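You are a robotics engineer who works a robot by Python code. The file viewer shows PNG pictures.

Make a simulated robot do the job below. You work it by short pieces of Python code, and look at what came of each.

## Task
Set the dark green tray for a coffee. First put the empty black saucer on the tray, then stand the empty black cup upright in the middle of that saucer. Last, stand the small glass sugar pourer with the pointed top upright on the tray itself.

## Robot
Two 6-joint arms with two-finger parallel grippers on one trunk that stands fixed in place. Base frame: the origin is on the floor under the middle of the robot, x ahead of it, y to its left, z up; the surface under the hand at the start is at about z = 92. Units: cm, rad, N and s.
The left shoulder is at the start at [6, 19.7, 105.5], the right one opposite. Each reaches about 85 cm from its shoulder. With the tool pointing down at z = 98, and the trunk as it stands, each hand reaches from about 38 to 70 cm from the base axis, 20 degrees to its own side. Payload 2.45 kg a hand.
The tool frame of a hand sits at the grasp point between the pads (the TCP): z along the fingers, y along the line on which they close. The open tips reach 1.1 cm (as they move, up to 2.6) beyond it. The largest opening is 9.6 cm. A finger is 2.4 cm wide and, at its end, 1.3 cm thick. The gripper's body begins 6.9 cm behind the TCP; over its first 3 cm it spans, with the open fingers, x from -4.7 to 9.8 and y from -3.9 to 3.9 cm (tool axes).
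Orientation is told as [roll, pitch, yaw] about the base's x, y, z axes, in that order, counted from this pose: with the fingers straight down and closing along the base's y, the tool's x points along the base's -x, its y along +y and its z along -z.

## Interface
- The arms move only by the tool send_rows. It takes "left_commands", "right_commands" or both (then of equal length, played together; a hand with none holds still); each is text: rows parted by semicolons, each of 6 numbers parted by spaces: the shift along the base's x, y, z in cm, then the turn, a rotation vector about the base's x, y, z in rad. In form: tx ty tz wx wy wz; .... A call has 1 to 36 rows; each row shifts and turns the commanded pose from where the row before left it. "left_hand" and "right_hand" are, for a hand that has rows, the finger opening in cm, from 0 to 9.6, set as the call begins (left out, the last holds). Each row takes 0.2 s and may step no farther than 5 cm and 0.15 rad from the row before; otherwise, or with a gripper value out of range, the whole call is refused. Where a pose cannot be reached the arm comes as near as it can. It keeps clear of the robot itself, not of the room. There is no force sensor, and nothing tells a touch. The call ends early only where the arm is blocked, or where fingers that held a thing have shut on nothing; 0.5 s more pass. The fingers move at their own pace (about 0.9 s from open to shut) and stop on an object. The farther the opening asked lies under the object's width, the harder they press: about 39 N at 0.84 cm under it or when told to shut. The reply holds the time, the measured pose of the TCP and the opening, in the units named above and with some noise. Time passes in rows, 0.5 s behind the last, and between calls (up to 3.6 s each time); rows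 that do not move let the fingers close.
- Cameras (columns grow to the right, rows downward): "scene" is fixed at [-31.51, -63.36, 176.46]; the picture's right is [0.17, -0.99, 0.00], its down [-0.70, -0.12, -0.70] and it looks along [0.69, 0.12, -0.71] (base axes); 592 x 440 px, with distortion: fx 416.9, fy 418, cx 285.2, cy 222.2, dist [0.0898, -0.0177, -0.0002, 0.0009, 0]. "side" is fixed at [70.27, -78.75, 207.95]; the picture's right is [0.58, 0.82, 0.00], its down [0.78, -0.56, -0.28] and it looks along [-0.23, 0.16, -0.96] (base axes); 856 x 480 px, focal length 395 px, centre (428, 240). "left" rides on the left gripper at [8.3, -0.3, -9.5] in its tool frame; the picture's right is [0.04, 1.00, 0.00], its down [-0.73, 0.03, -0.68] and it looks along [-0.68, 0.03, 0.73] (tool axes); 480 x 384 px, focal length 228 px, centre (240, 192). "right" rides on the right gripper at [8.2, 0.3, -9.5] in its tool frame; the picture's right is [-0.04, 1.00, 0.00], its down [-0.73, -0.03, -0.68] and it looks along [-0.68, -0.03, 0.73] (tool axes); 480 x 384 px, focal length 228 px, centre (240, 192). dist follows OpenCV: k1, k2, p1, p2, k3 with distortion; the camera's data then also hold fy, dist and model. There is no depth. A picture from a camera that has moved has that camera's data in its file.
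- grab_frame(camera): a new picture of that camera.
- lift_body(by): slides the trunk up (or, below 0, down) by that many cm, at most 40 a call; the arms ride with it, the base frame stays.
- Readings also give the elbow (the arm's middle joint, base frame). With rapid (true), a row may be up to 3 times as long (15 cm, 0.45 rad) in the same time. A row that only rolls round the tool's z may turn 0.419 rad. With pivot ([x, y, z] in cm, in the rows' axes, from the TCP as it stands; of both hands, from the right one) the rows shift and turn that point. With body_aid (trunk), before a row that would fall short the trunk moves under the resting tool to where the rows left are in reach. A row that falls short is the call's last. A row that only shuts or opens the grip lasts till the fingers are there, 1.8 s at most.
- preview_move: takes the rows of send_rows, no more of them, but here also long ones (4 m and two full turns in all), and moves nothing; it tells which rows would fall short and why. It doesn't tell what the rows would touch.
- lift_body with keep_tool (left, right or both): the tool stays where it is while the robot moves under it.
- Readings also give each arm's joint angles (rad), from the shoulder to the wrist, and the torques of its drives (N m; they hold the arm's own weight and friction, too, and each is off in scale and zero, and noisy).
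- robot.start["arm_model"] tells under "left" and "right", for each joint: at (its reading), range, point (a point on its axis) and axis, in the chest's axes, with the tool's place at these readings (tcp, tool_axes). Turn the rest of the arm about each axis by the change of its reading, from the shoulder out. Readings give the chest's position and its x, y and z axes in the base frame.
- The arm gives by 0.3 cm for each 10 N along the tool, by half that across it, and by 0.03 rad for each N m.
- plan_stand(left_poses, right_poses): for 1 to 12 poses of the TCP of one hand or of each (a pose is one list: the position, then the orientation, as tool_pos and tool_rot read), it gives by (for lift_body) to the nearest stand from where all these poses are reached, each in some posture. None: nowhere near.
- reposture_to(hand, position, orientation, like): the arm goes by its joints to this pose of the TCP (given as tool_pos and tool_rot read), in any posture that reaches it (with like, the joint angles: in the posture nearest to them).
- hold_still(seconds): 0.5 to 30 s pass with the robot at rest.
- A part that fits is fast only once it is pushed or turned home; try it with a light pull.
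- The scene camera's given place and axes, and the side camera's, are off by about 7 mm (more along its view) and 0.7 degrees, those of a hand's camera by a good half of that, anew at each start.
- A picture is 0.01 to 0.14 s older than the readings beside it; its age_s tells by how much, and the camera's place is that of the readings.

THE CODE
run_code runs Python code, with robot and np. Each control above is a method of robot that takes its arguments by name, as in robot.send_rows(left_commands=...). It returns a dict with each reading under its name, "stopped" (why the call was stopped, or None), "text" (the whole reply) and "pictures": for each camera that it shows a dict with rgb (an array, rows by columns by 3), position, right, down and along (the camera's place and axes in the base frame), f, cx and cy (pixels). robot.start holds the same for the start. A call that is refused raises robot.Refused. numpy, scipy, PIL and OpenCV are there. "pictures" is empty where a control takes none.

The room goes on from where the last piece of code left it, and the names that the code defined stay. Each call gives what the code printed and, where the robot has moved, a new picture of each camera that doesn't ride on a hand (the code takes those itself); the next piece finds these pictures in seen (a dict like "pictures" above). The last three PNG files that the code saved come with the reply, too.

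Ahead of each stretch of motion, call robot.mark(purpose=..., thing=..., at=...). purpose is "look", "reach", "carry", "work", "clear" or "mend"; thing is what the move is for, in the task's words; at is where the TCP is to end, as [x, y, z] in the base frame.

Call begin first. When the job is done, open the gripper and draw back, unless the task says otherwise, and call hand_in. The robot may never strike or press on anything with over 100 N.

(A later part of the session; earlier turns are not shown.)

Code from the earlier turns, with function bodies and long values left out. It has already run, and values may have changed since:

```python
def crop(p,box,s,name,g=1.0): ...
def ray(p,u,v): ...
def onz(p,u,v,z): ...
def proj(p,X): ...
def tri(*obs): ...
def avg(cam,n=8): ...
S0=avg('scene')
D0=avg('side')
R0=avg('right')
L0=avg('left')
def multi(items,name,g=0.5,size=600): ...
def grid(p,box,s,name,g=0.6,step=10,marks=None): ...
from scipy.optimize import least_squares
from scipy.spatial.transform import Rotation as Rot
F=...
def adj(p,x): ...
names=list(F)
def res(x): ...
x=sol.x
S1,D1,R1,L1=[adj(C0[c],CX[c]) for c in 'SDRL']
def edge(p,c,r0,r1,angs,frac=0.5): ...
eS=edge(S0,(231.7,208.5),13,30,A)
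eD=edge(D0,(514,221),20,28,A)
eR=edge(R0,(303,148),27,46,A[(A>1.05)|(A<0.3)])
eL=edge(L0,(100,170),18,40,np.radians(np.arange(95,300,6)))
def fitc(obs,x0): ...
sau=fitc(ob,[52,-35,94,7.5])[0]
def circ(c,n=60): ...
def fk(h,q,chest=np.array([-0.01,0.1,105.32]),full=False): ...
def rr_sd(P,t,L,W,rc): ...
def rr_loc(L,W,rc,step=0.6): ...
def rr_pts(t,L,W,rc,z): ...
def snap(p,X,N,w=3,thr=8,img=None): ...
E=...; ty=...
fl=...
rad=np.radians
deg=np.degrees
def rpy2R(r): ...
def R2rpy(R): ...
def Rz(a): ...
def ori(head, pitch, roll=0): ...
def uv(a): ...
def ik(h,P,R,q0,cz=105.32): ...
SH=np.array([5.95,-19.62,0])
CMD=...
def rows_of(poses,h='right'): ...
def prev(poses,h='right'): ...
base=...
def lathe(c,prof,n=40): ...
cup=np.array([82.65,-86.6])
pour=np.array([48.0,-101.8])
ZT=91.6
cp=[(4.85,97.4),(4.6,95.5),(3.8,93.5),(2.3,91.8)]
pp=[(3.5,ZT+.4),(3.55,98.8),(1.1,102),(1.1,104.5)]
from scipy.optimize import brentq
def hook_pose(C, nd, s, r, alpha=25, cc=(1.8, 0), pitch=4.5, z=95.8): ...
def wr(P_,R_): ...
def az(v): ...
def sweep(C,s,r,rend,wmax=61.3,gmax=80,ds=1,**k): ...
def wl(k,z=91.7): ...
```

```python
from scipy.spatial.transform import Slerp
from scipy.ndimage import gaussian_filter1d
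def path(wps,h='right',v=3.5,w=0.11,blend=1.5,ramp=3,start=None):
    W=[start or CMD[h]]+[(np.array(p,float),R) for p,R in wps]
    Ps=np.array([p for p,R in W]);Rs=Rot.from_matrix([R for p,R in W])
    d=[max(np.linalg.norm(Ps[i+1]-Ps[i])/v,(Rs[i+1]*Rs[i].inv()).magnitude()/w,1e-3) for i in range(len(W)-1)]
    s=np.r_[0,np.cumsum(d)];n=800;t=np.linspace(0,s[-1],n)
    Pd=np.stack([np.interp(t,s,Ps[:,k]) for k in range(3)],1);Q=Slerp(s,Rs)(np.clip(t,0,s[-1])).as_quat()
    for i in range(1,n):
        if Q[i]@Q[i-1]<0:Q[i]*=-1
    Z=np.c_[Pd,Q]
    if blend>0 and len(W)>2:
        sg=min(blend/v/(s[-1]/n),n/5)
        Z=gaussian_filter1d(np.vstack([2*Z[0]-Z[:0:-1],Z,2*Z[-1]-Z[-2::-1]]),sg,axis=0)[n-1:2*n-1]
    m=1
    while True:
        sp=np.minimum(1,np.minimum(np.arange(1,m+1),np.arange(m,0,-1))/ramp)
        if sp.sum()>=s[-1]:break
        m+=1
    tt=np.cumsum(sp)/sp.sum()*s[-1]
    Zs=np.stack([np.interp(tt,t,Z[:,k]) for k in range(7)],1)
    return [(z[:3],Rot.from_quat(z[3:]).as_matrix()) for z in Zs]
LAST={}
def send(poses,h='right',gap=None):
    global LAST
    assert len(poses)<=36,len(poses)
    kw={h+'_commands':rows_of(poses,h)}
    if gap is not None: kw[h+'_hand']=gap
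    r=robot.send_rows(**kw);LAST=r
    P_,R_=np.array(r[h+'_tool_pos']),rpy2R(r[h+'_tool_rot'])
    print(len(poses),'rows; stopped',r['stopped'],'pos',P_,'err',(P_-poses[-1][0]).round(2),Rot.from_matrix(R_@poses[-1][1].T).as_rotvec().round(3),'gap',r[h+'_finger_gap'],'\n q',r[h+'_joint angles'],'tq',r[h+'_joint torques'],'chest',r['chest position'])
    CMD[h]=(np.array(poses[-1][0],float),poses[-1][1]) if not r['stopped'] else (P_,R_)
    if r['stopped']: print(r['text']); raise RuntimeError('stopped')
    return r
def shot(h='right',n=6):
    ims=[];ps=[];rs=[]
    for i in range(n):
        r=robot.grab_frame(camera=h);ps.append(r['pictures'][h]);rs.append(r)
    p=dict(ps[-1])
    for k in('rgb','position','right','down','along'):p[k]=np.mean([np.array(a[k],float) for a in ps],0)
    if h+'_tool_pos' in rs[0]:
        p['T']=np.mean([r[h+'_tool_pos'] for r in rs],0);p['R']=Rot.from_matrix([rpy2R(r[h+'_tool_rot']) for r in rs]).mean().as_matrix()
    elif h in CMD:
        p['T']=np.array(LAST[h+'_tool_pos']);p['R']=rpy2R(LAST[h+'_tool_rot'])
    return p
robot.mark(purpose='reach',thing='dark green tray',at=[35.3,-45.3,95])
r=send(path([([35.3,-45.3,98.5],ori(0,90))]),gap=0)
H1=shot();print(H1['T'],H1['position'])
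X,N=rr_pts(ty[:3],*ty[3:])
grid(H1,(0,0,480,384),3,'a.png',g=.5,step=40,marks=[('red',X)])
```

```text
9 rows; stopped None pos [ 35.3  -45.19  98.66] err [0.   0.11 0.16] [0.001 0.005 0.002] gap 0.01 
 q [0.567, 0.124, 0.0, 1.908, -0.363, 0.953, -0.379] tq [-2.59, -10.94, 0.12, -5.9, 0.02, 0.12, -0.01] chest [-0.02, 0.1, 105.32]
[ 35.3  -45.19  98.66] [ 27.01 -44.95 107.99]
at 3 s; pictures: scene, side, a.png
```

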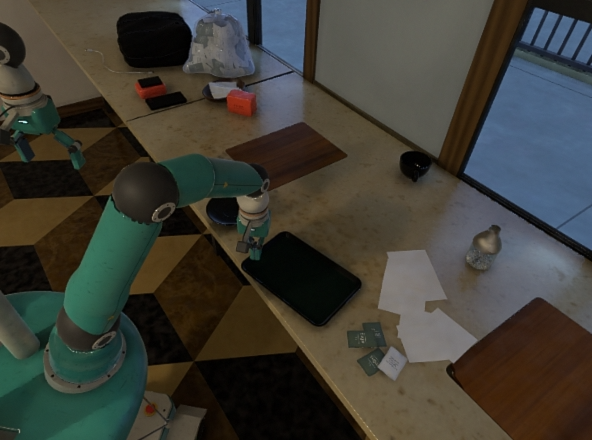

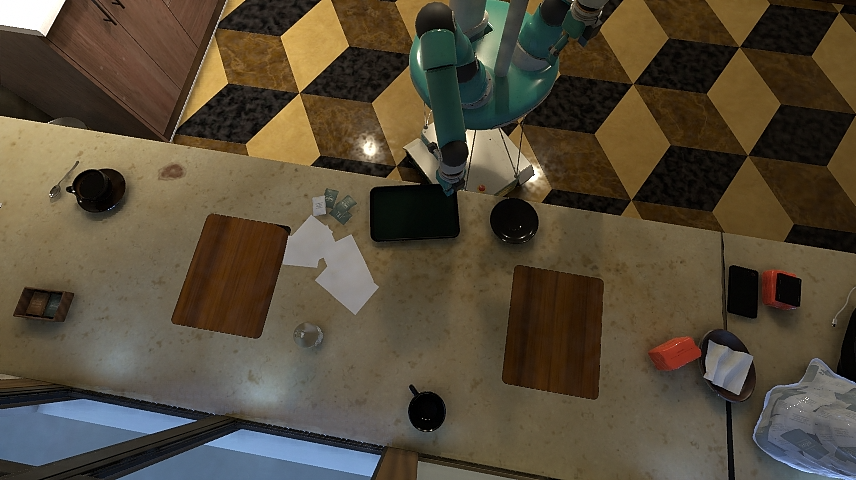

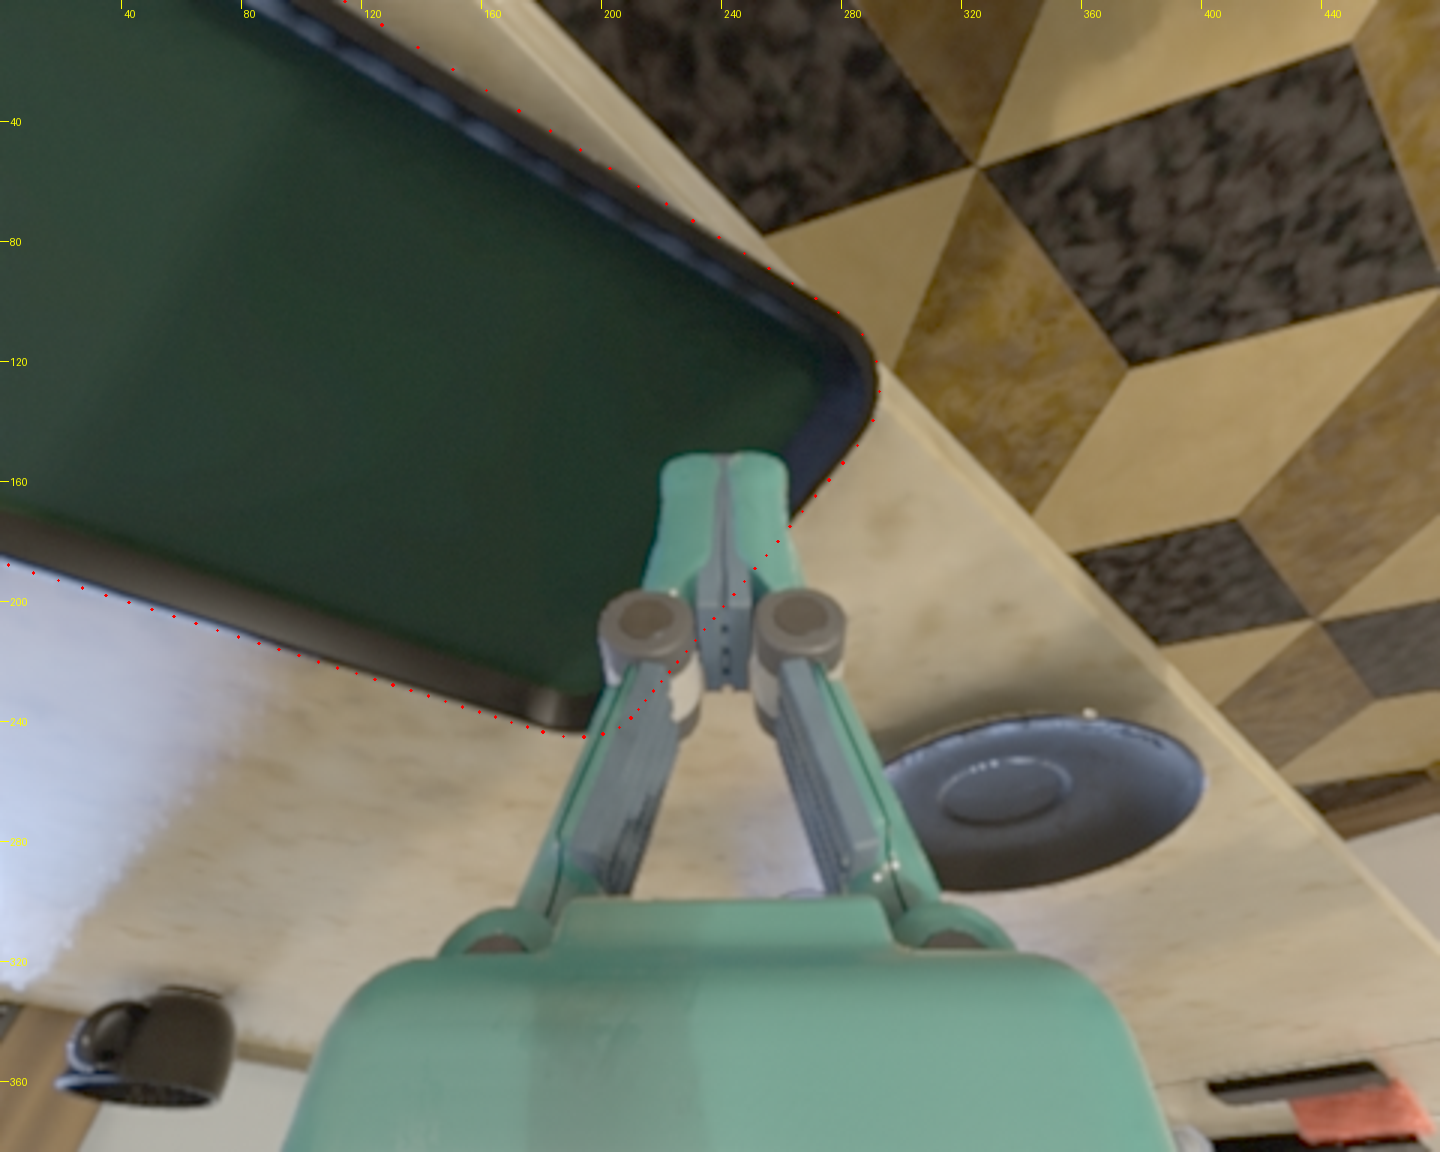

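```python
def camR(p): return np.c_[p['right'],p['down'],p['along']]
def hadj(p,x):
    M=camR(p);return adj(p,np.r_[M@x[:3],M@x[3:6]])
X,N=rr_pts(ty[:3],*ty[3:])
eH=snap(H1,X,N,7,12);eH=eH[~((eH[:,0]>195)&(eH[:,0]<268)&(eH[:,1]>148))]
Xs=circ(sau,90);Ns=(Xs-sau[:3])/sau[3]
eHs=snap(H1,Xs,Ns,6,12);eHs=eHs[(eHs[:,0]>318)]
ET={c:e for c,(p,e) in zip('SDRL',E)};ET['H']=eH
ES=dict(S=eS,D=eD,R=eR,L=eL,H=eHs)
def pixd(p,e,X):
    q=proj(p,X);a=q;b=np.roll(q,-1,0);ab=b-a
    t=np.clip(((e[:,None]-a)*ab).sum(2)/((ab*ab).sum(1)+1e-9),0,1);d=e[:,None]-(a+t[...,None]*ab)
    D=np.linalg.norm(d,axis=2);i=D.argmin(1);k=np.arange(len(e))
    return D[k,i]*np.sign(ab[i,0]*d[k,i,1]-ab[i,1]*d[k,i,0])
def cams_of(x):
    return dict(S=adj(S0,x[:6]),D=adj(D0,x[6:12]),R=hadj(R0,x[12:18]),L=hadj(L0,x[18:24]),H=adj(hadj(H1,x[12:18]),x[54:60]))
def res2(x):
    r=[];cams=cams_of(x)
    for i in range(4):
        k=1 if i<2 else .5
        r+=list(x[6*i:6*i+3]/(0.5*k))+list(x[6*i+3:6*i+6]/(0.008*k))
    r+=list(x[54:57]/.1)+list(x[57:60]/.003)
    z=x[24]; r.append((z-92)/0.4)
    for j,n in enumerate(names):
        X=np.r_[x[25+2*j:27+2*j],z+(0.2 if n[0]=='M' else 0.05)]
        for c,u in F[n].items(): r+=list((proj(cams[c],X)[0]-u)/0.6)
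    t=x[43:50];X,_=rr_pts(t[:3],*t[3:])
    for c,e in ET.items(): r+=list(pixd(cams[c],e,X)/1.6)
    X=circ(x[50:54])
    for c,e in ES.items(): r+=list(pixd(cams[c],e,X)/1.6)
    r+=list((proj(cams['H'],H1['T']+H1['R']@[1.0,0,2.45])[0]-[241.3,150.7])/[1,3])
    return np.array(r)
x2=np.r_[x,ty,sau,np.zeros(6)];x2[12:24]=0
s2=least_squares(res2,x2,loss='soft_l1');x2=s2.x
print(x2[:24].reshape(4,6),x2[24],x2[43:50],x2[50:54],x2[54:],s2.cost,s2.fun[-2:],sep='\n')
cams=cams_of(x2);H=cams['H']
fl2=[(cams[{id(R1):'R',id(S1):'S',id(D1):'D'}[id(p)]],u,v) for p,u,v in fl]+[(H,200/3,572/3),(H,450/3,655/3),(H,500/3,168/3),(H,800/3,425/3)]
for z in (92.4,92.2,92,91.8,91.6): print(z,rr_sd(np.array([onz(p,u,v,z) for p,u,v in fl2]),x2[43:46],*x2[46:49]))
Sx=adj(avg('scene'),x2[:6])
tip=np.array([H1['T']+H1['R']@[a,b,2.6] for a in(-1.2,1.2) for b in(-1.3,1.3)])
grid(Sx,(230,230,280,280),16,'a.png',marks=[('red',tip)])
grid(dict(H,rgb=H['rgb']),(5,315,95,380),12,'b.png',g=.45)
```

```text
[[ 0.208  0.011  0.51  -0.01  -0.01   0.003]
 [ 0.322  0.134 -0.056  0.006 -0.003 -0.004]
 [-0.101 -0.086 -0.743 -0.004  0.001 -0.001]
 [-0.046  0.028  0.41   0.001  0.001  0.002]]
91.95442147286772
[ 34.136 -56.826   1.003  27.141  18.084   2.342  93.482]
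[ 54.279 -33.63   94.082   7.398]
[ 0.051  0.039 -0.005  0.     0.001 -0.002]
87.99467382667743
[-0.084  0.216]
92.4 [-1.034 -1.328 -1.242 -0.819 -1.098 -1.154 -1.217 -1.528 -1.142 -1.215 -1.01  -1.011 -1.396 -1.137]
92.2 [-0.928 -1.234 -1.148 -0.794 -1.11  -1.028 -1.076 -1.442 -1.119 -1.196 -0.751 -0.751 -1.46  -1.056]
92 [-0.822 -1.14  -1.054 -0.77  -1.123 -0.903 -0.936 -1.355 -1.095 -1.176 -0.492 -0.492 -1.524 -0.974]
91.8 [-0.715 -1.046 -0.96  -0.745 -1.136 -0.777 -0.795 -1.269 -1.071 -1.157 -0.233 -0.233 -1.589 -0.892]
91.6 [-0.609 -0.953 -0.865 -0.72  -1.148 -0.651 -0.654 -1.182 -1.048 -1.138  0.027  0.026 -1.653 -0.811]
at 3 s; pictures: a.png, b.png
```

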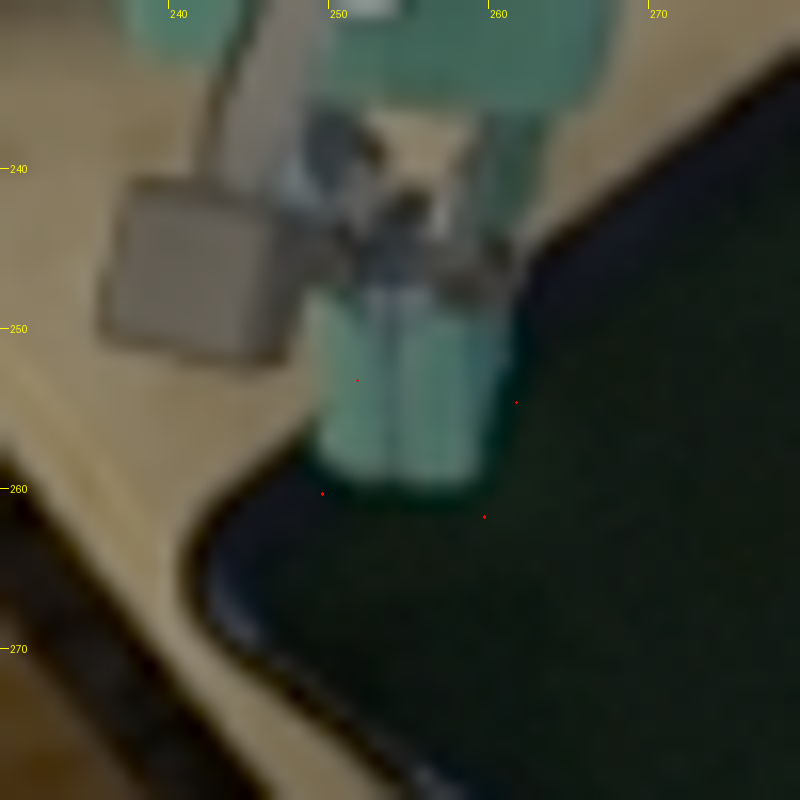

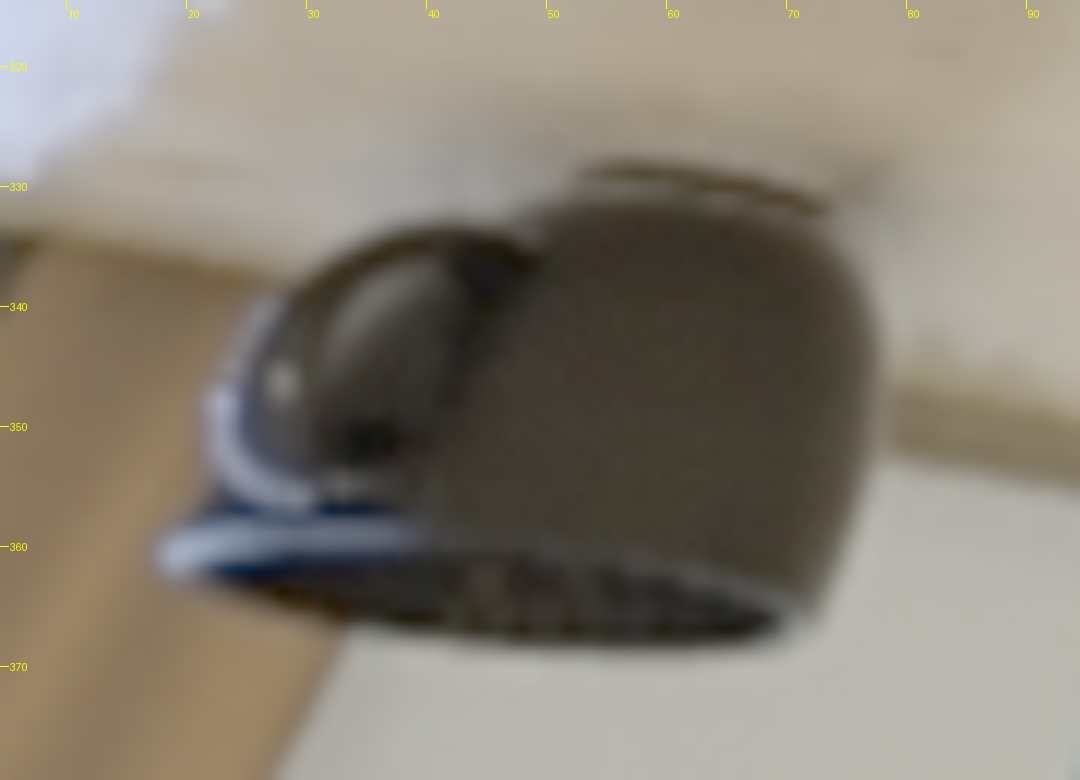

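```python
ty=x2[43:50].copy();TY0=ty.copy();sau=x2[50:54].copy();ZT=x2[24]
XS,XD,XH=x2[:6].copy(),x2[6:12].copy(),x2[12:18].copy()
def look():
    return adj(avg('scene',6),XS),adj(avg('side',6),XD),hadj(shot(),XH)
robot.mark(purpose='work',thing='dark green tray',at=[31.15,-42.0,95.1])
ps=path([([35.1,-45.3,95.1],ori(0,90))],v=1.5,ramp=2)
ps+=path([([31.15,-42.0,95.1],ori(0,90))],v=1.0,ramp=2,start=ps[-1])
r=send(ps)
S,D,H2=look()
X,N=rr_pts(ty[:3],*ty[3:])
grid(H2,(0,0,480,384),2,'a.png',g=.5,step=40,marks=[('red',X)])
grid(D,(350,160,550,260),6,'b.png',g=.5,step=20,marks=[('red',X)])
```

```text
11 rows; stopped None pos [ 31.13 -41.86  95.12] err [-0.02  0.14  0.02] [-0.001  0.003  0.002] gap 0.01 
 q [0.588, 0.054, 0.0, 2.162, -0.422, 0.775, -0.305] tq [-2.01, -8.45, 0.26, -4.85, 0.0, 0.04, 0.01] chest [-0.02, 0.1, 105.31]
at 5 s; pictures: scene, side, a.png, b.png
```

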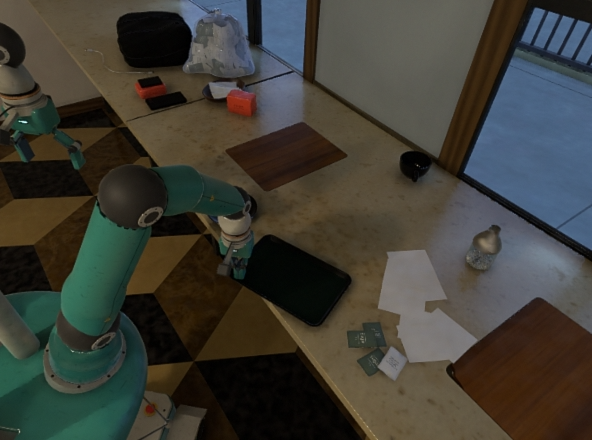

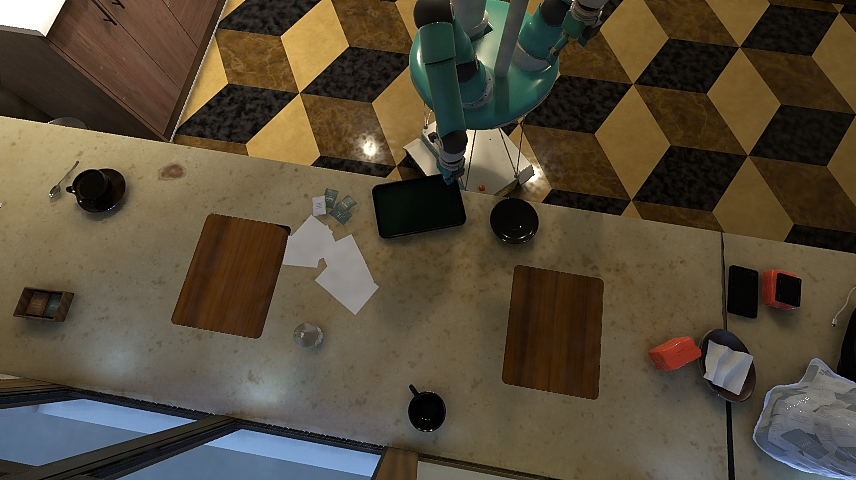

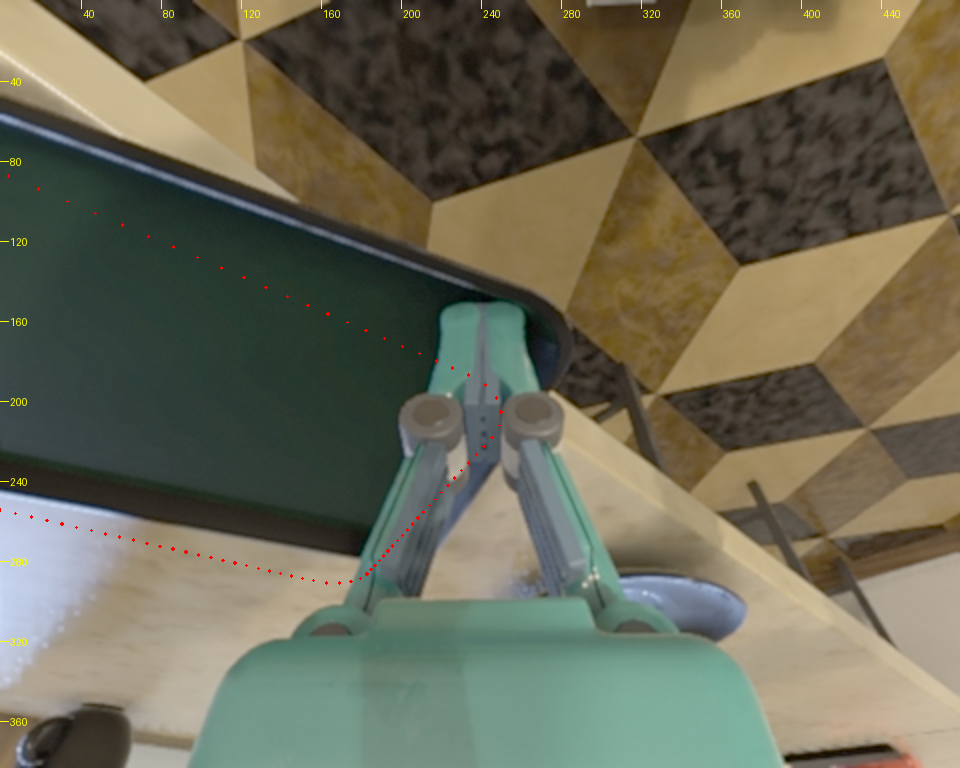

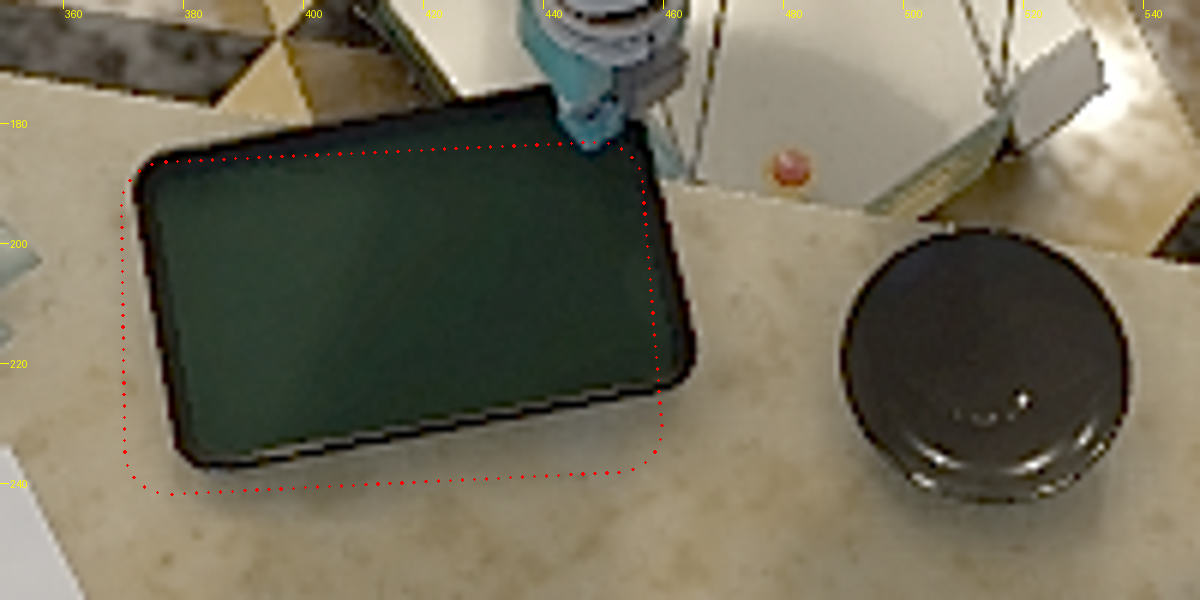

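```python
def fit_tray(t0,views,its=4):
    t=np.array(t0,float)
    for it in range(its):
        X,N=rr_pts(t[:3],*t[3:])
        E_=[(p,snap(p,X,N,w if it<2 else w*.6+.8,15)) for p,w in views];E_=[a for a in E_ if len(a[1])]
        s=least_squares(lambda a:np.concatenate([pixd(p,e,rr_pts(a,*t[3:])[0]) for p,e in E_]),t[:3],loss='cauchy',f_scale=.7);t[:3]=s.x
    print('tray',t[:2],deg(t[2]).round(2),np.median(abs(s.fun)).round(2),[len(e) for p,e in E_]);return t
t=ty.copy();t[:3]=[32.9,-54.3,rad(65)]
fit_tray(t,[(S,4),(D,4)]);fit_tray(t,[(H2,10)]);ty=fit_tray(t,[(S,4),(D,4),(H2,10)])
def Cc_of(t): return np.r_[t[:2],0]+(t[3]/2-t[5])*uv(deg(t[2]))+(t[4]/2-t[5])*uv(deg(t[2])+90)
Cc=Cc_of(ty);print(Cc)
for p,u,v in[(H2,60/2,92/2),(H2,600/2,462/2),(H2,800/2,600/2),(H,560/3,62/3),(D,470,191.3),(D,385,177)]:
    P_=onz(p,u,v,ZT);print(P_,P_[0]-P_[1])
X,N=rr_pts(ty[:3],*ty[3:]);xs=np.arange(15,70,1.)
grid(H2,(0,0,480,384),3,'a.png',g=.6,step=40,marks=[('red',X),('blue',np.c_[xs,xs-76.2,xs*0+ZT]),('blue',np.c_[xs,xs-76.2,xs*0+ZT-3])])
```

```text
tray [ 33.033 -54.356] 65.28 0.2 [125, 128]
tray [ 32.958 -54.35 ] 65.24 0.19 [62]
tray [ 32.984 -54.35 ] 65.35 0.2 [125, 128, 62]
[ 31.579 -41.351   0.   ]
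[ 24.302 -52.057  91.954] 76.35804800620792
[ 39.557 -36.793  91.954] 76.35008497850572
[ 55.637 -20.799  91.954] 76.43509248672724
[ 28.015 -48.12   91.954] 76.13532506587957
[ 38.215 -38.133  91.954] 76.3476979730178
[ 18.504 -57.335  91.954] 75.83841249191397
at 5 s; pictures: a.png
```

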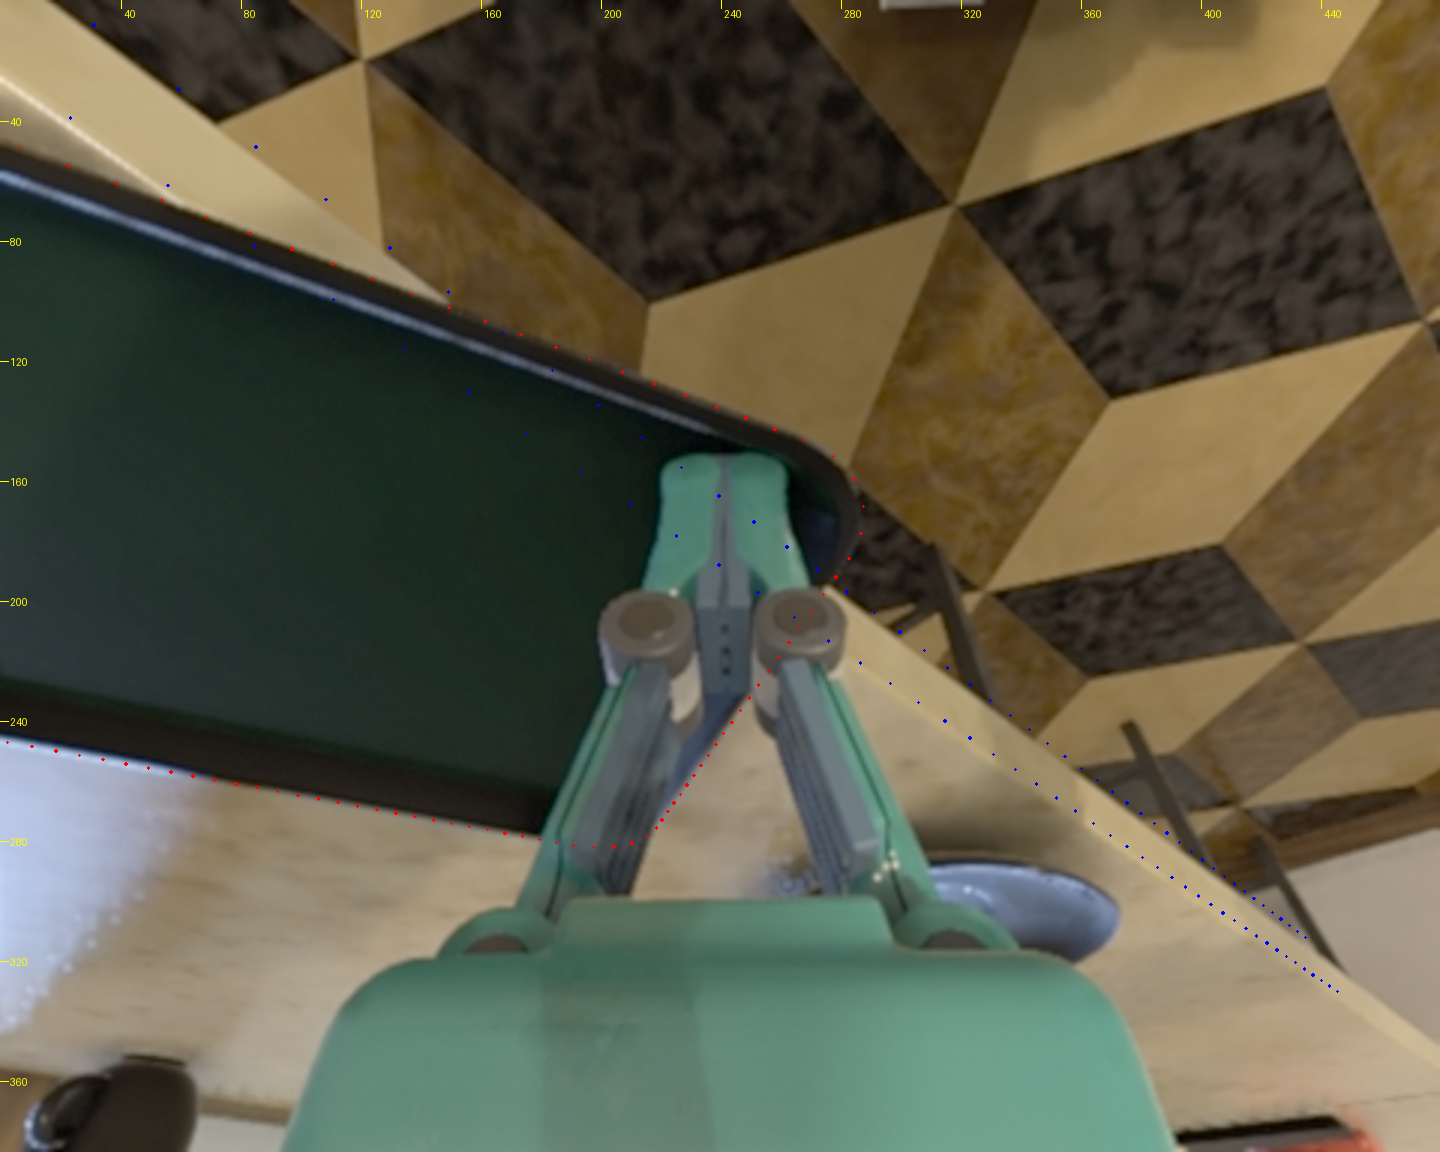

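```python
TY1=ty.copy()
def chk(poses,h='right',q=None,cz=None,every=3):
    q=np.array(LAST[h+'_joint angles']) if q is None else q;cz=cz or LAST['chest position'][2];Q=[]
    for P_,R_ in poses: q,e=ik(h,np.array(P_),R_,q,cz);Q.append(np.r_[q,e])
    Q=np.array(Q);print('qmin',Q.min(0).round(2),'\nqmax',Q.max(0).round(2),'\nstep',abs(np.diff(Q,axis=0)).max(0).round(2),'\nend',Q[-1].round(2));return Q[-1,:7]
RG=ori(-90.5,0,-90)
p1=path([([31.5,-42.2,96.3],ori(0,90)),([31.5,-41.5,98.0],ori(-90,82,-90))],v=2,ramp=2)
p2=path([([31.5,-37,98],ori(-90,50,-90)),([31.2,-34.6,95.5],ori(-90,22,-90)),([30.85,-35.0,92.8],RG)],start=p1[-1],w=.125)
chk(p1+p2);print(prev(p1+p2))
robot.mark(purpose='reach',thing='dark green tray',at=[30.8,-39.7,92.7])
send(p1);send(p2,gap=4.5)
S,D,H3=look()
X,N=rr_pts(ty[:3],*ty[3:])
grid(H3,(0,0,480,384),3,'a.png',g=.6,step=40,marks=[('red',X),('blue',np.c_[xs,xs-76.2,xs*0+ZT]),('red',circ(sau))])
```

```text
qmin [-0.18 -0.02  0.    2.15 -1.4   0.79 -0.3   0.  ] 
qmax [ 0.58  1.04  0.    2.54 -0.43  1.88  1.9   0.  ] 
step [0.11 0.13 0.   0.07 0.18 0.11 0.25 0.  ] 
end [-0.08  1.04  0.    2.42 -1.37  1.88  1.9   0.  ]
every row is in reach
3 rows; stopped None pos [ 31.49 -41.62  98.17] err [-0.01 -0.12  0.17] [ 0.002 -0.003  0.001] gap 0.01 
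 q [0.459, -0.023, 0.0, 2.196, -0.602, 0.833, -0.08] tq [-2.28, -7.55, 0.24, -5.6, -0.14, 0.11, 0.07] chest [-0.02, 0.09, 105.31]
14 rows; stopped None pos [ 30.95 -34.97  92.94] err [0.1  0.03 0.14] [-0.001  0.001  0.001] gap 4.51 
 q [-0.089, 1.031, 0.0, 2.423, -1.367, 1.874, 1.899] tq [-3.89, -11.98, 0.08, 0.68, 0.45, 1.55, 0.04] chest [0.0, 0.1, 105.32]
at 10 s; pictures: scene, side, a.png
```

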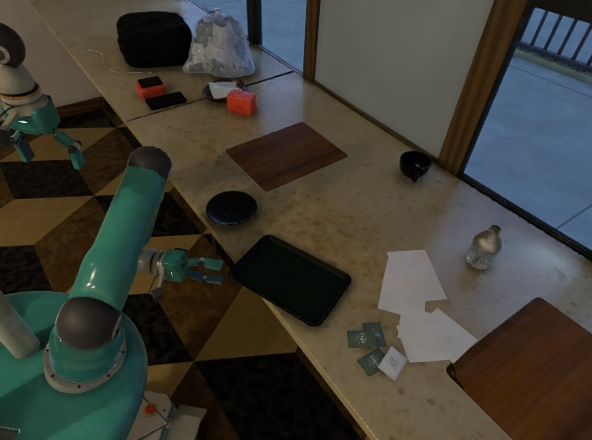

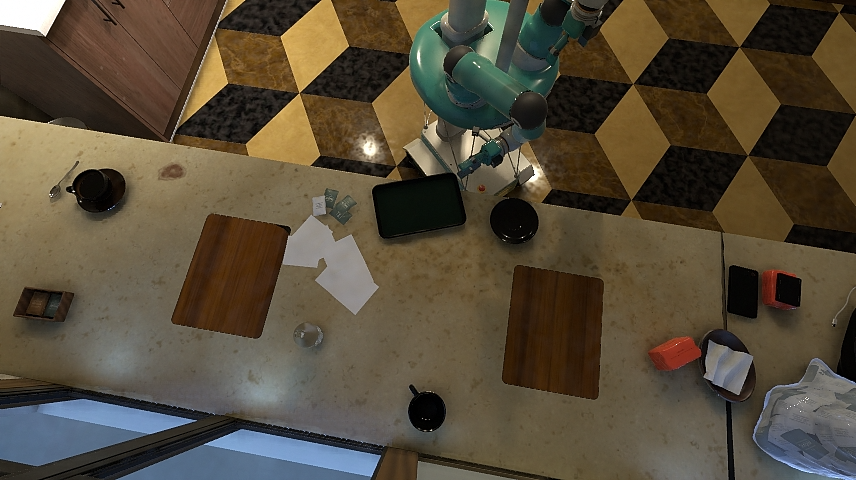

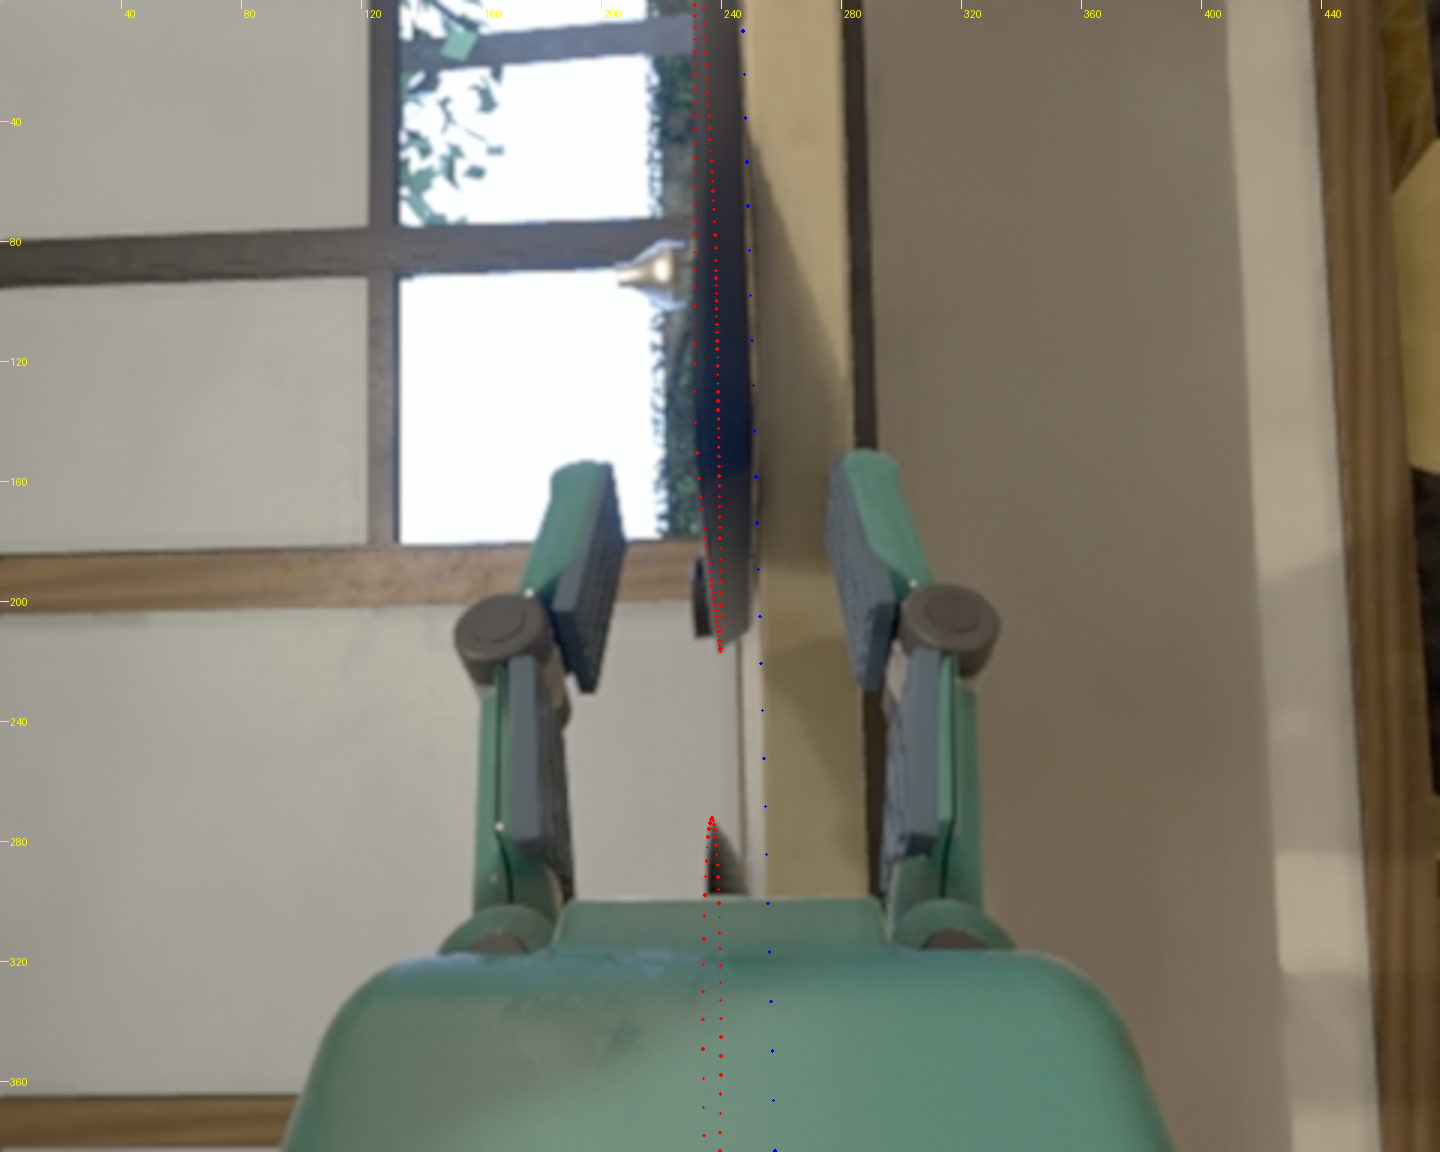

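```python
tq0=np.array(LAST['right_joint torques'])
PG=np.array([30.75,-39.7,92.62])
send(path([(PG,RG)],v=1.6,ramp=2))
send([(PG,RG)],gap=0)
S,D,H4=look()
t=fit_tray(ty,[(S,3),(D,3)])
grid(H4,(140,0,340,300),4,'a.png',g=.6,step=40,marks=[('red',X),('blue',np.c_[xs,xs-76.2,xs*0+ZT])])
grid(S,(180,220,370,340),6,'b.png',g=.6,step=40,marks=[('red',X)])
```

```text
4 rows; stopped None pos [ 30.71 -39.6   92.7 ] err [-0.04  0.1   0.08] [0.001 0.001 0.001] gap 4.51 
 q [0.091, 0.983, 0.0, 2.452, -1.543, 1.929, 1.887] tq [-4.42, -11.29, 0.13, 0.28, 0.43, 1.51, 0.0] chest [0.0, 0.09, 105.32]
1 rows; stopped None pos [ 30.65 -39.53  92.66] err [-0.1   0.17  0.04] [ 0.003 -0.    -0.   ] gap 1.56 
 q [0.087, 0.979, 0.0, 2.456, -1.541, 1.925, 1.885] tq [-4.15, -11.47, 0.14, 0.42, -0.02, 1.18, -0.1] chest [-0.02, 0.11, 105.32]
tray [ 33.006 -54.266] 65.38 0.3 [127, 132]
at 12 s; pictures: scene, side, a.png, b.png
```

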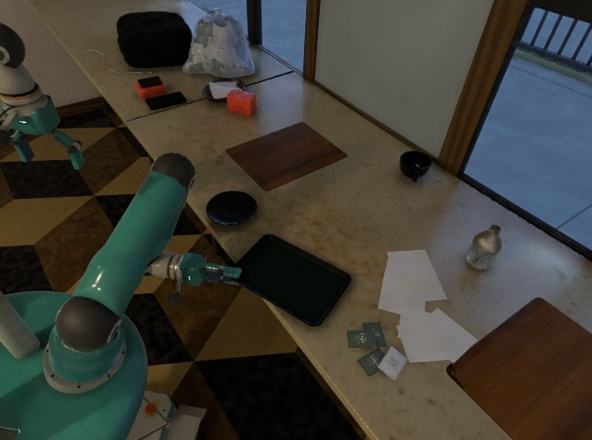

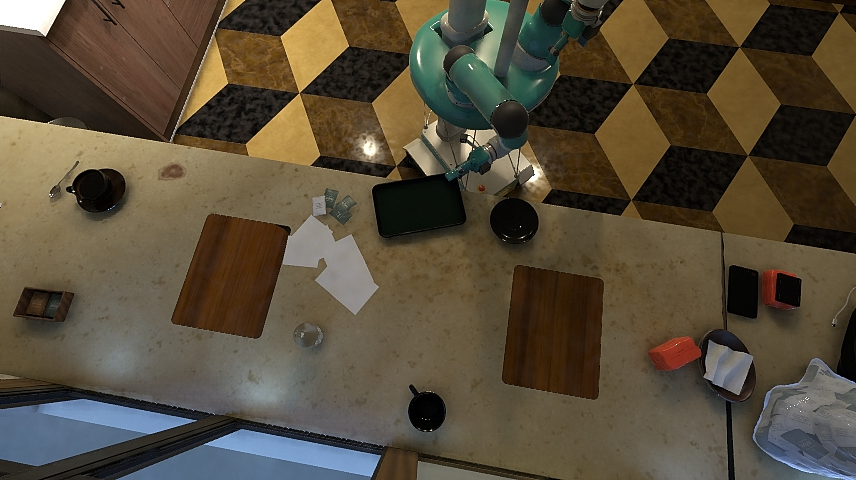

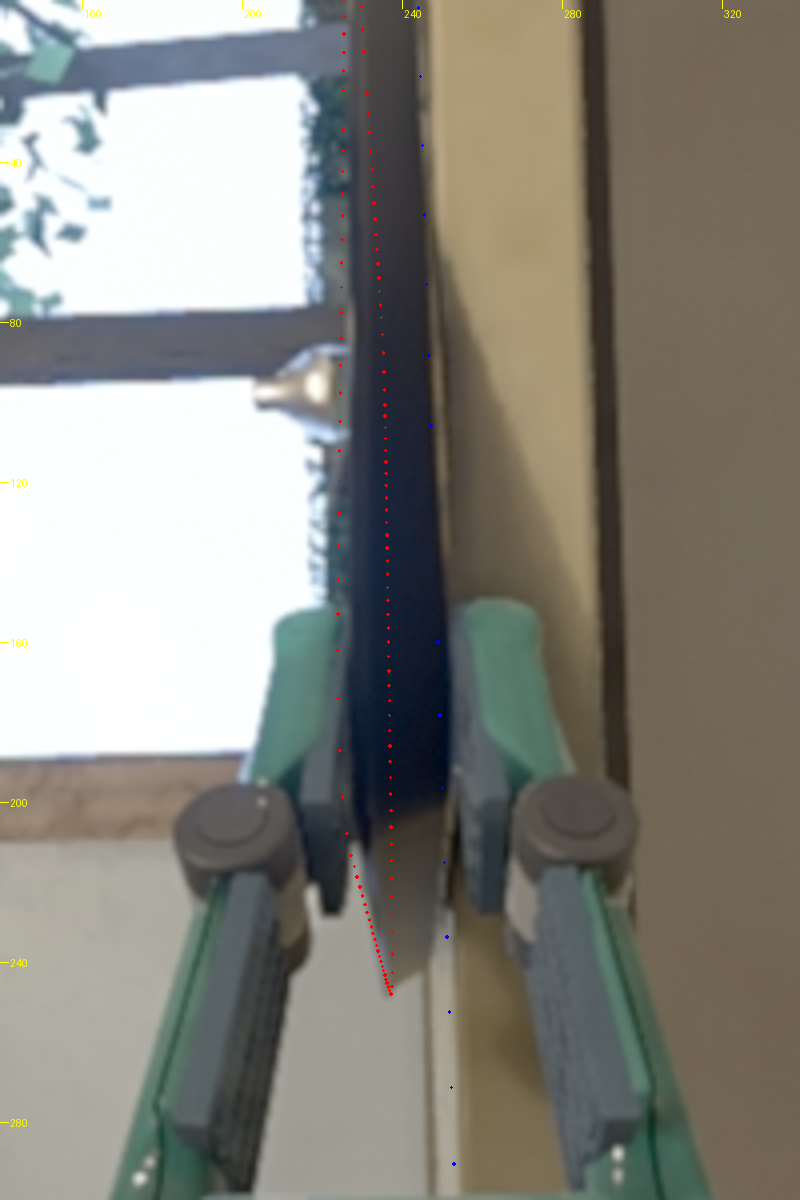

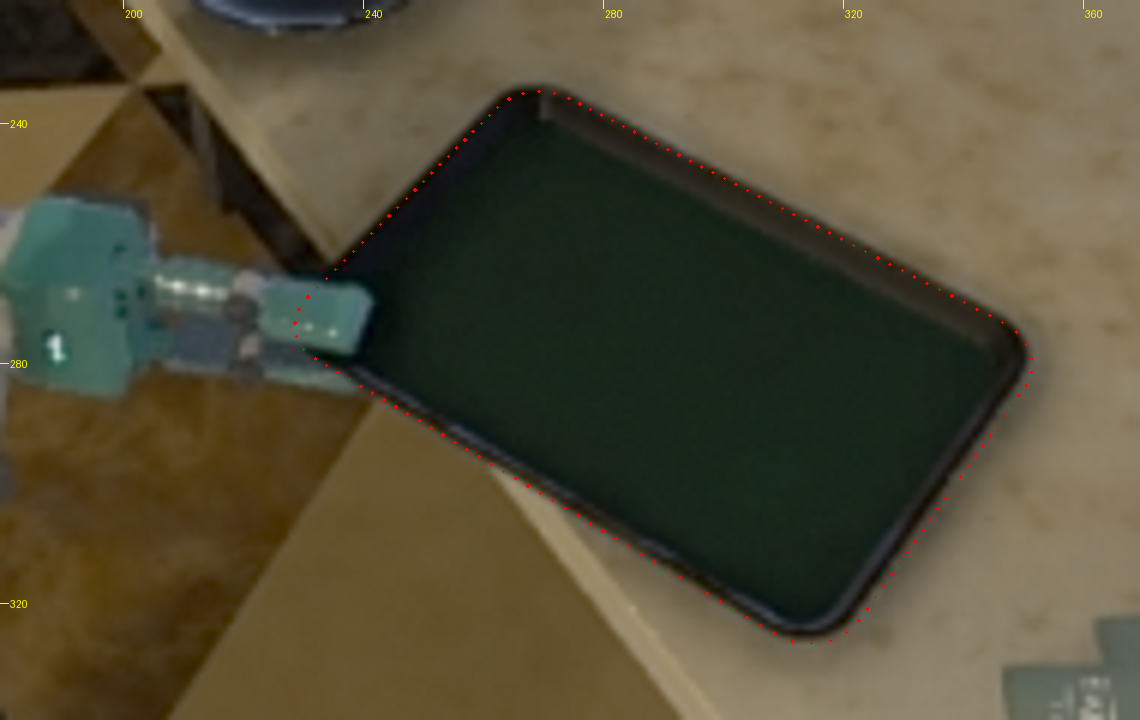

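```python
robot.mark(purpose='carry',thing='dark green tray (as a reaching tool)',at=[58,-81,96.2])
send(path([(PG+[0,0,4],RG),(PG+[1.2,-1.2,6],RG)],v=1.6,ramp=2))
S,D,H5=look()
TL,TN=rr_loc(*ty[3:6]);TL=np.c_[TL,np.zeros(len(TL))];TN=np.c_[TN,np.zeros(len(TN))]
def fit_tray6(c,M,views,its=4,excl=None):
    c=np.array(c,float)
    for it in range(its):
        X=c+TL@M.T;N=TN@M.T
        m=np.linalg.norm(X-np.array(LAST['right_tool_pos']),axis=1)>5
        if excl is not None: m&=np.linalg.norm(X[:,:2]-excl[:2],axis=1)>9
        E_=[(p,snap(p,X[m],N[m],w if it<2 else 2.5,15)) for p,w in views]
        s=least_squares(lambda a:np.concatenate([pixd(p,e,c+a[:3]+(TL+TN*a[6+i])@(Rot.from_rotvec(a[3:6]).as_matrix()@M).T) for i,(p,e) in enumerate(E_)]+[a[6:]/.03]),np.zeros(8),loss='cauchy',f_scale=.7)
        c=c+s.x[:3];M=Rot.from_rotvec(s.x[3:6]).as_matrix()@M
    print('fit',np.median(abs(s.fun)).round(2),[len(e) for p,e in E_],s.x[6:]);return c,M
def tool(): return np.array(LAST['right_tool_pos']),rpy2R(LAST['right_tool_rot'])
G_c=H4['R'].T@(np.r_[ty[:2],93.42]-H4['T']);G_M=H4['R'].T@Rz(deg(ty[2]));G0=(G_c.copy(),G_M.copy())
def meas_grip(S,D,excl=None,w=4):
    T,R_=tool();c,M=fit_tray6(T+R_@G_c,R_@G_M,[(S,w),(D,w)],excl=excl)
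    gc,gM=R_.T@(c-T),R_.T@M
    print('grip c',gc,'vs',G0[0],'rot(tool axes,deg)',deg(Rot.from_matrix(gM@G0[1].T).as_rotvec()).round(1))
    print('corners',np.array([c+M@[a*12.9,b*8.35,0] for a in(1,-1) for b in(1,-1)]).round(1).tolist());return gc,gM
G_c,G_M=meas_grip(S,D)
grid(H5,(140,0,340,300),3,'a.png',g=.6,step=40)
```

```text
6 rows; stopped None pos [ 32.09 -40.74  98.65] err [0.14 0.16 0.03] [ 0.001  0.001 -0.   ] gap 1.5 
 q [0.049, 0.747, 0.0, 2.487, -1.576, 1.922, 1.67] tq [-3.65, -11.29, 0.09, -0.69, 0.1, 2.29, 0.07] chest [0.01, 0.09, 105.31]
fit 0.18 [121, 120] [ 0.005 -0.015]
grip c [-2.426 -1.072 14.766] vs [-2.468 -0.801 14.796] rot(tool axes,deg) [1.2 0.2 1.3]
corners [[32.2, -40.3, 99.3], [47.4, -47.3, 99.8], [21.4, -63.7, 99.6], [36.5, -70.7, 100.1]]
at 13 s; pictures: scene, side, a.png
```

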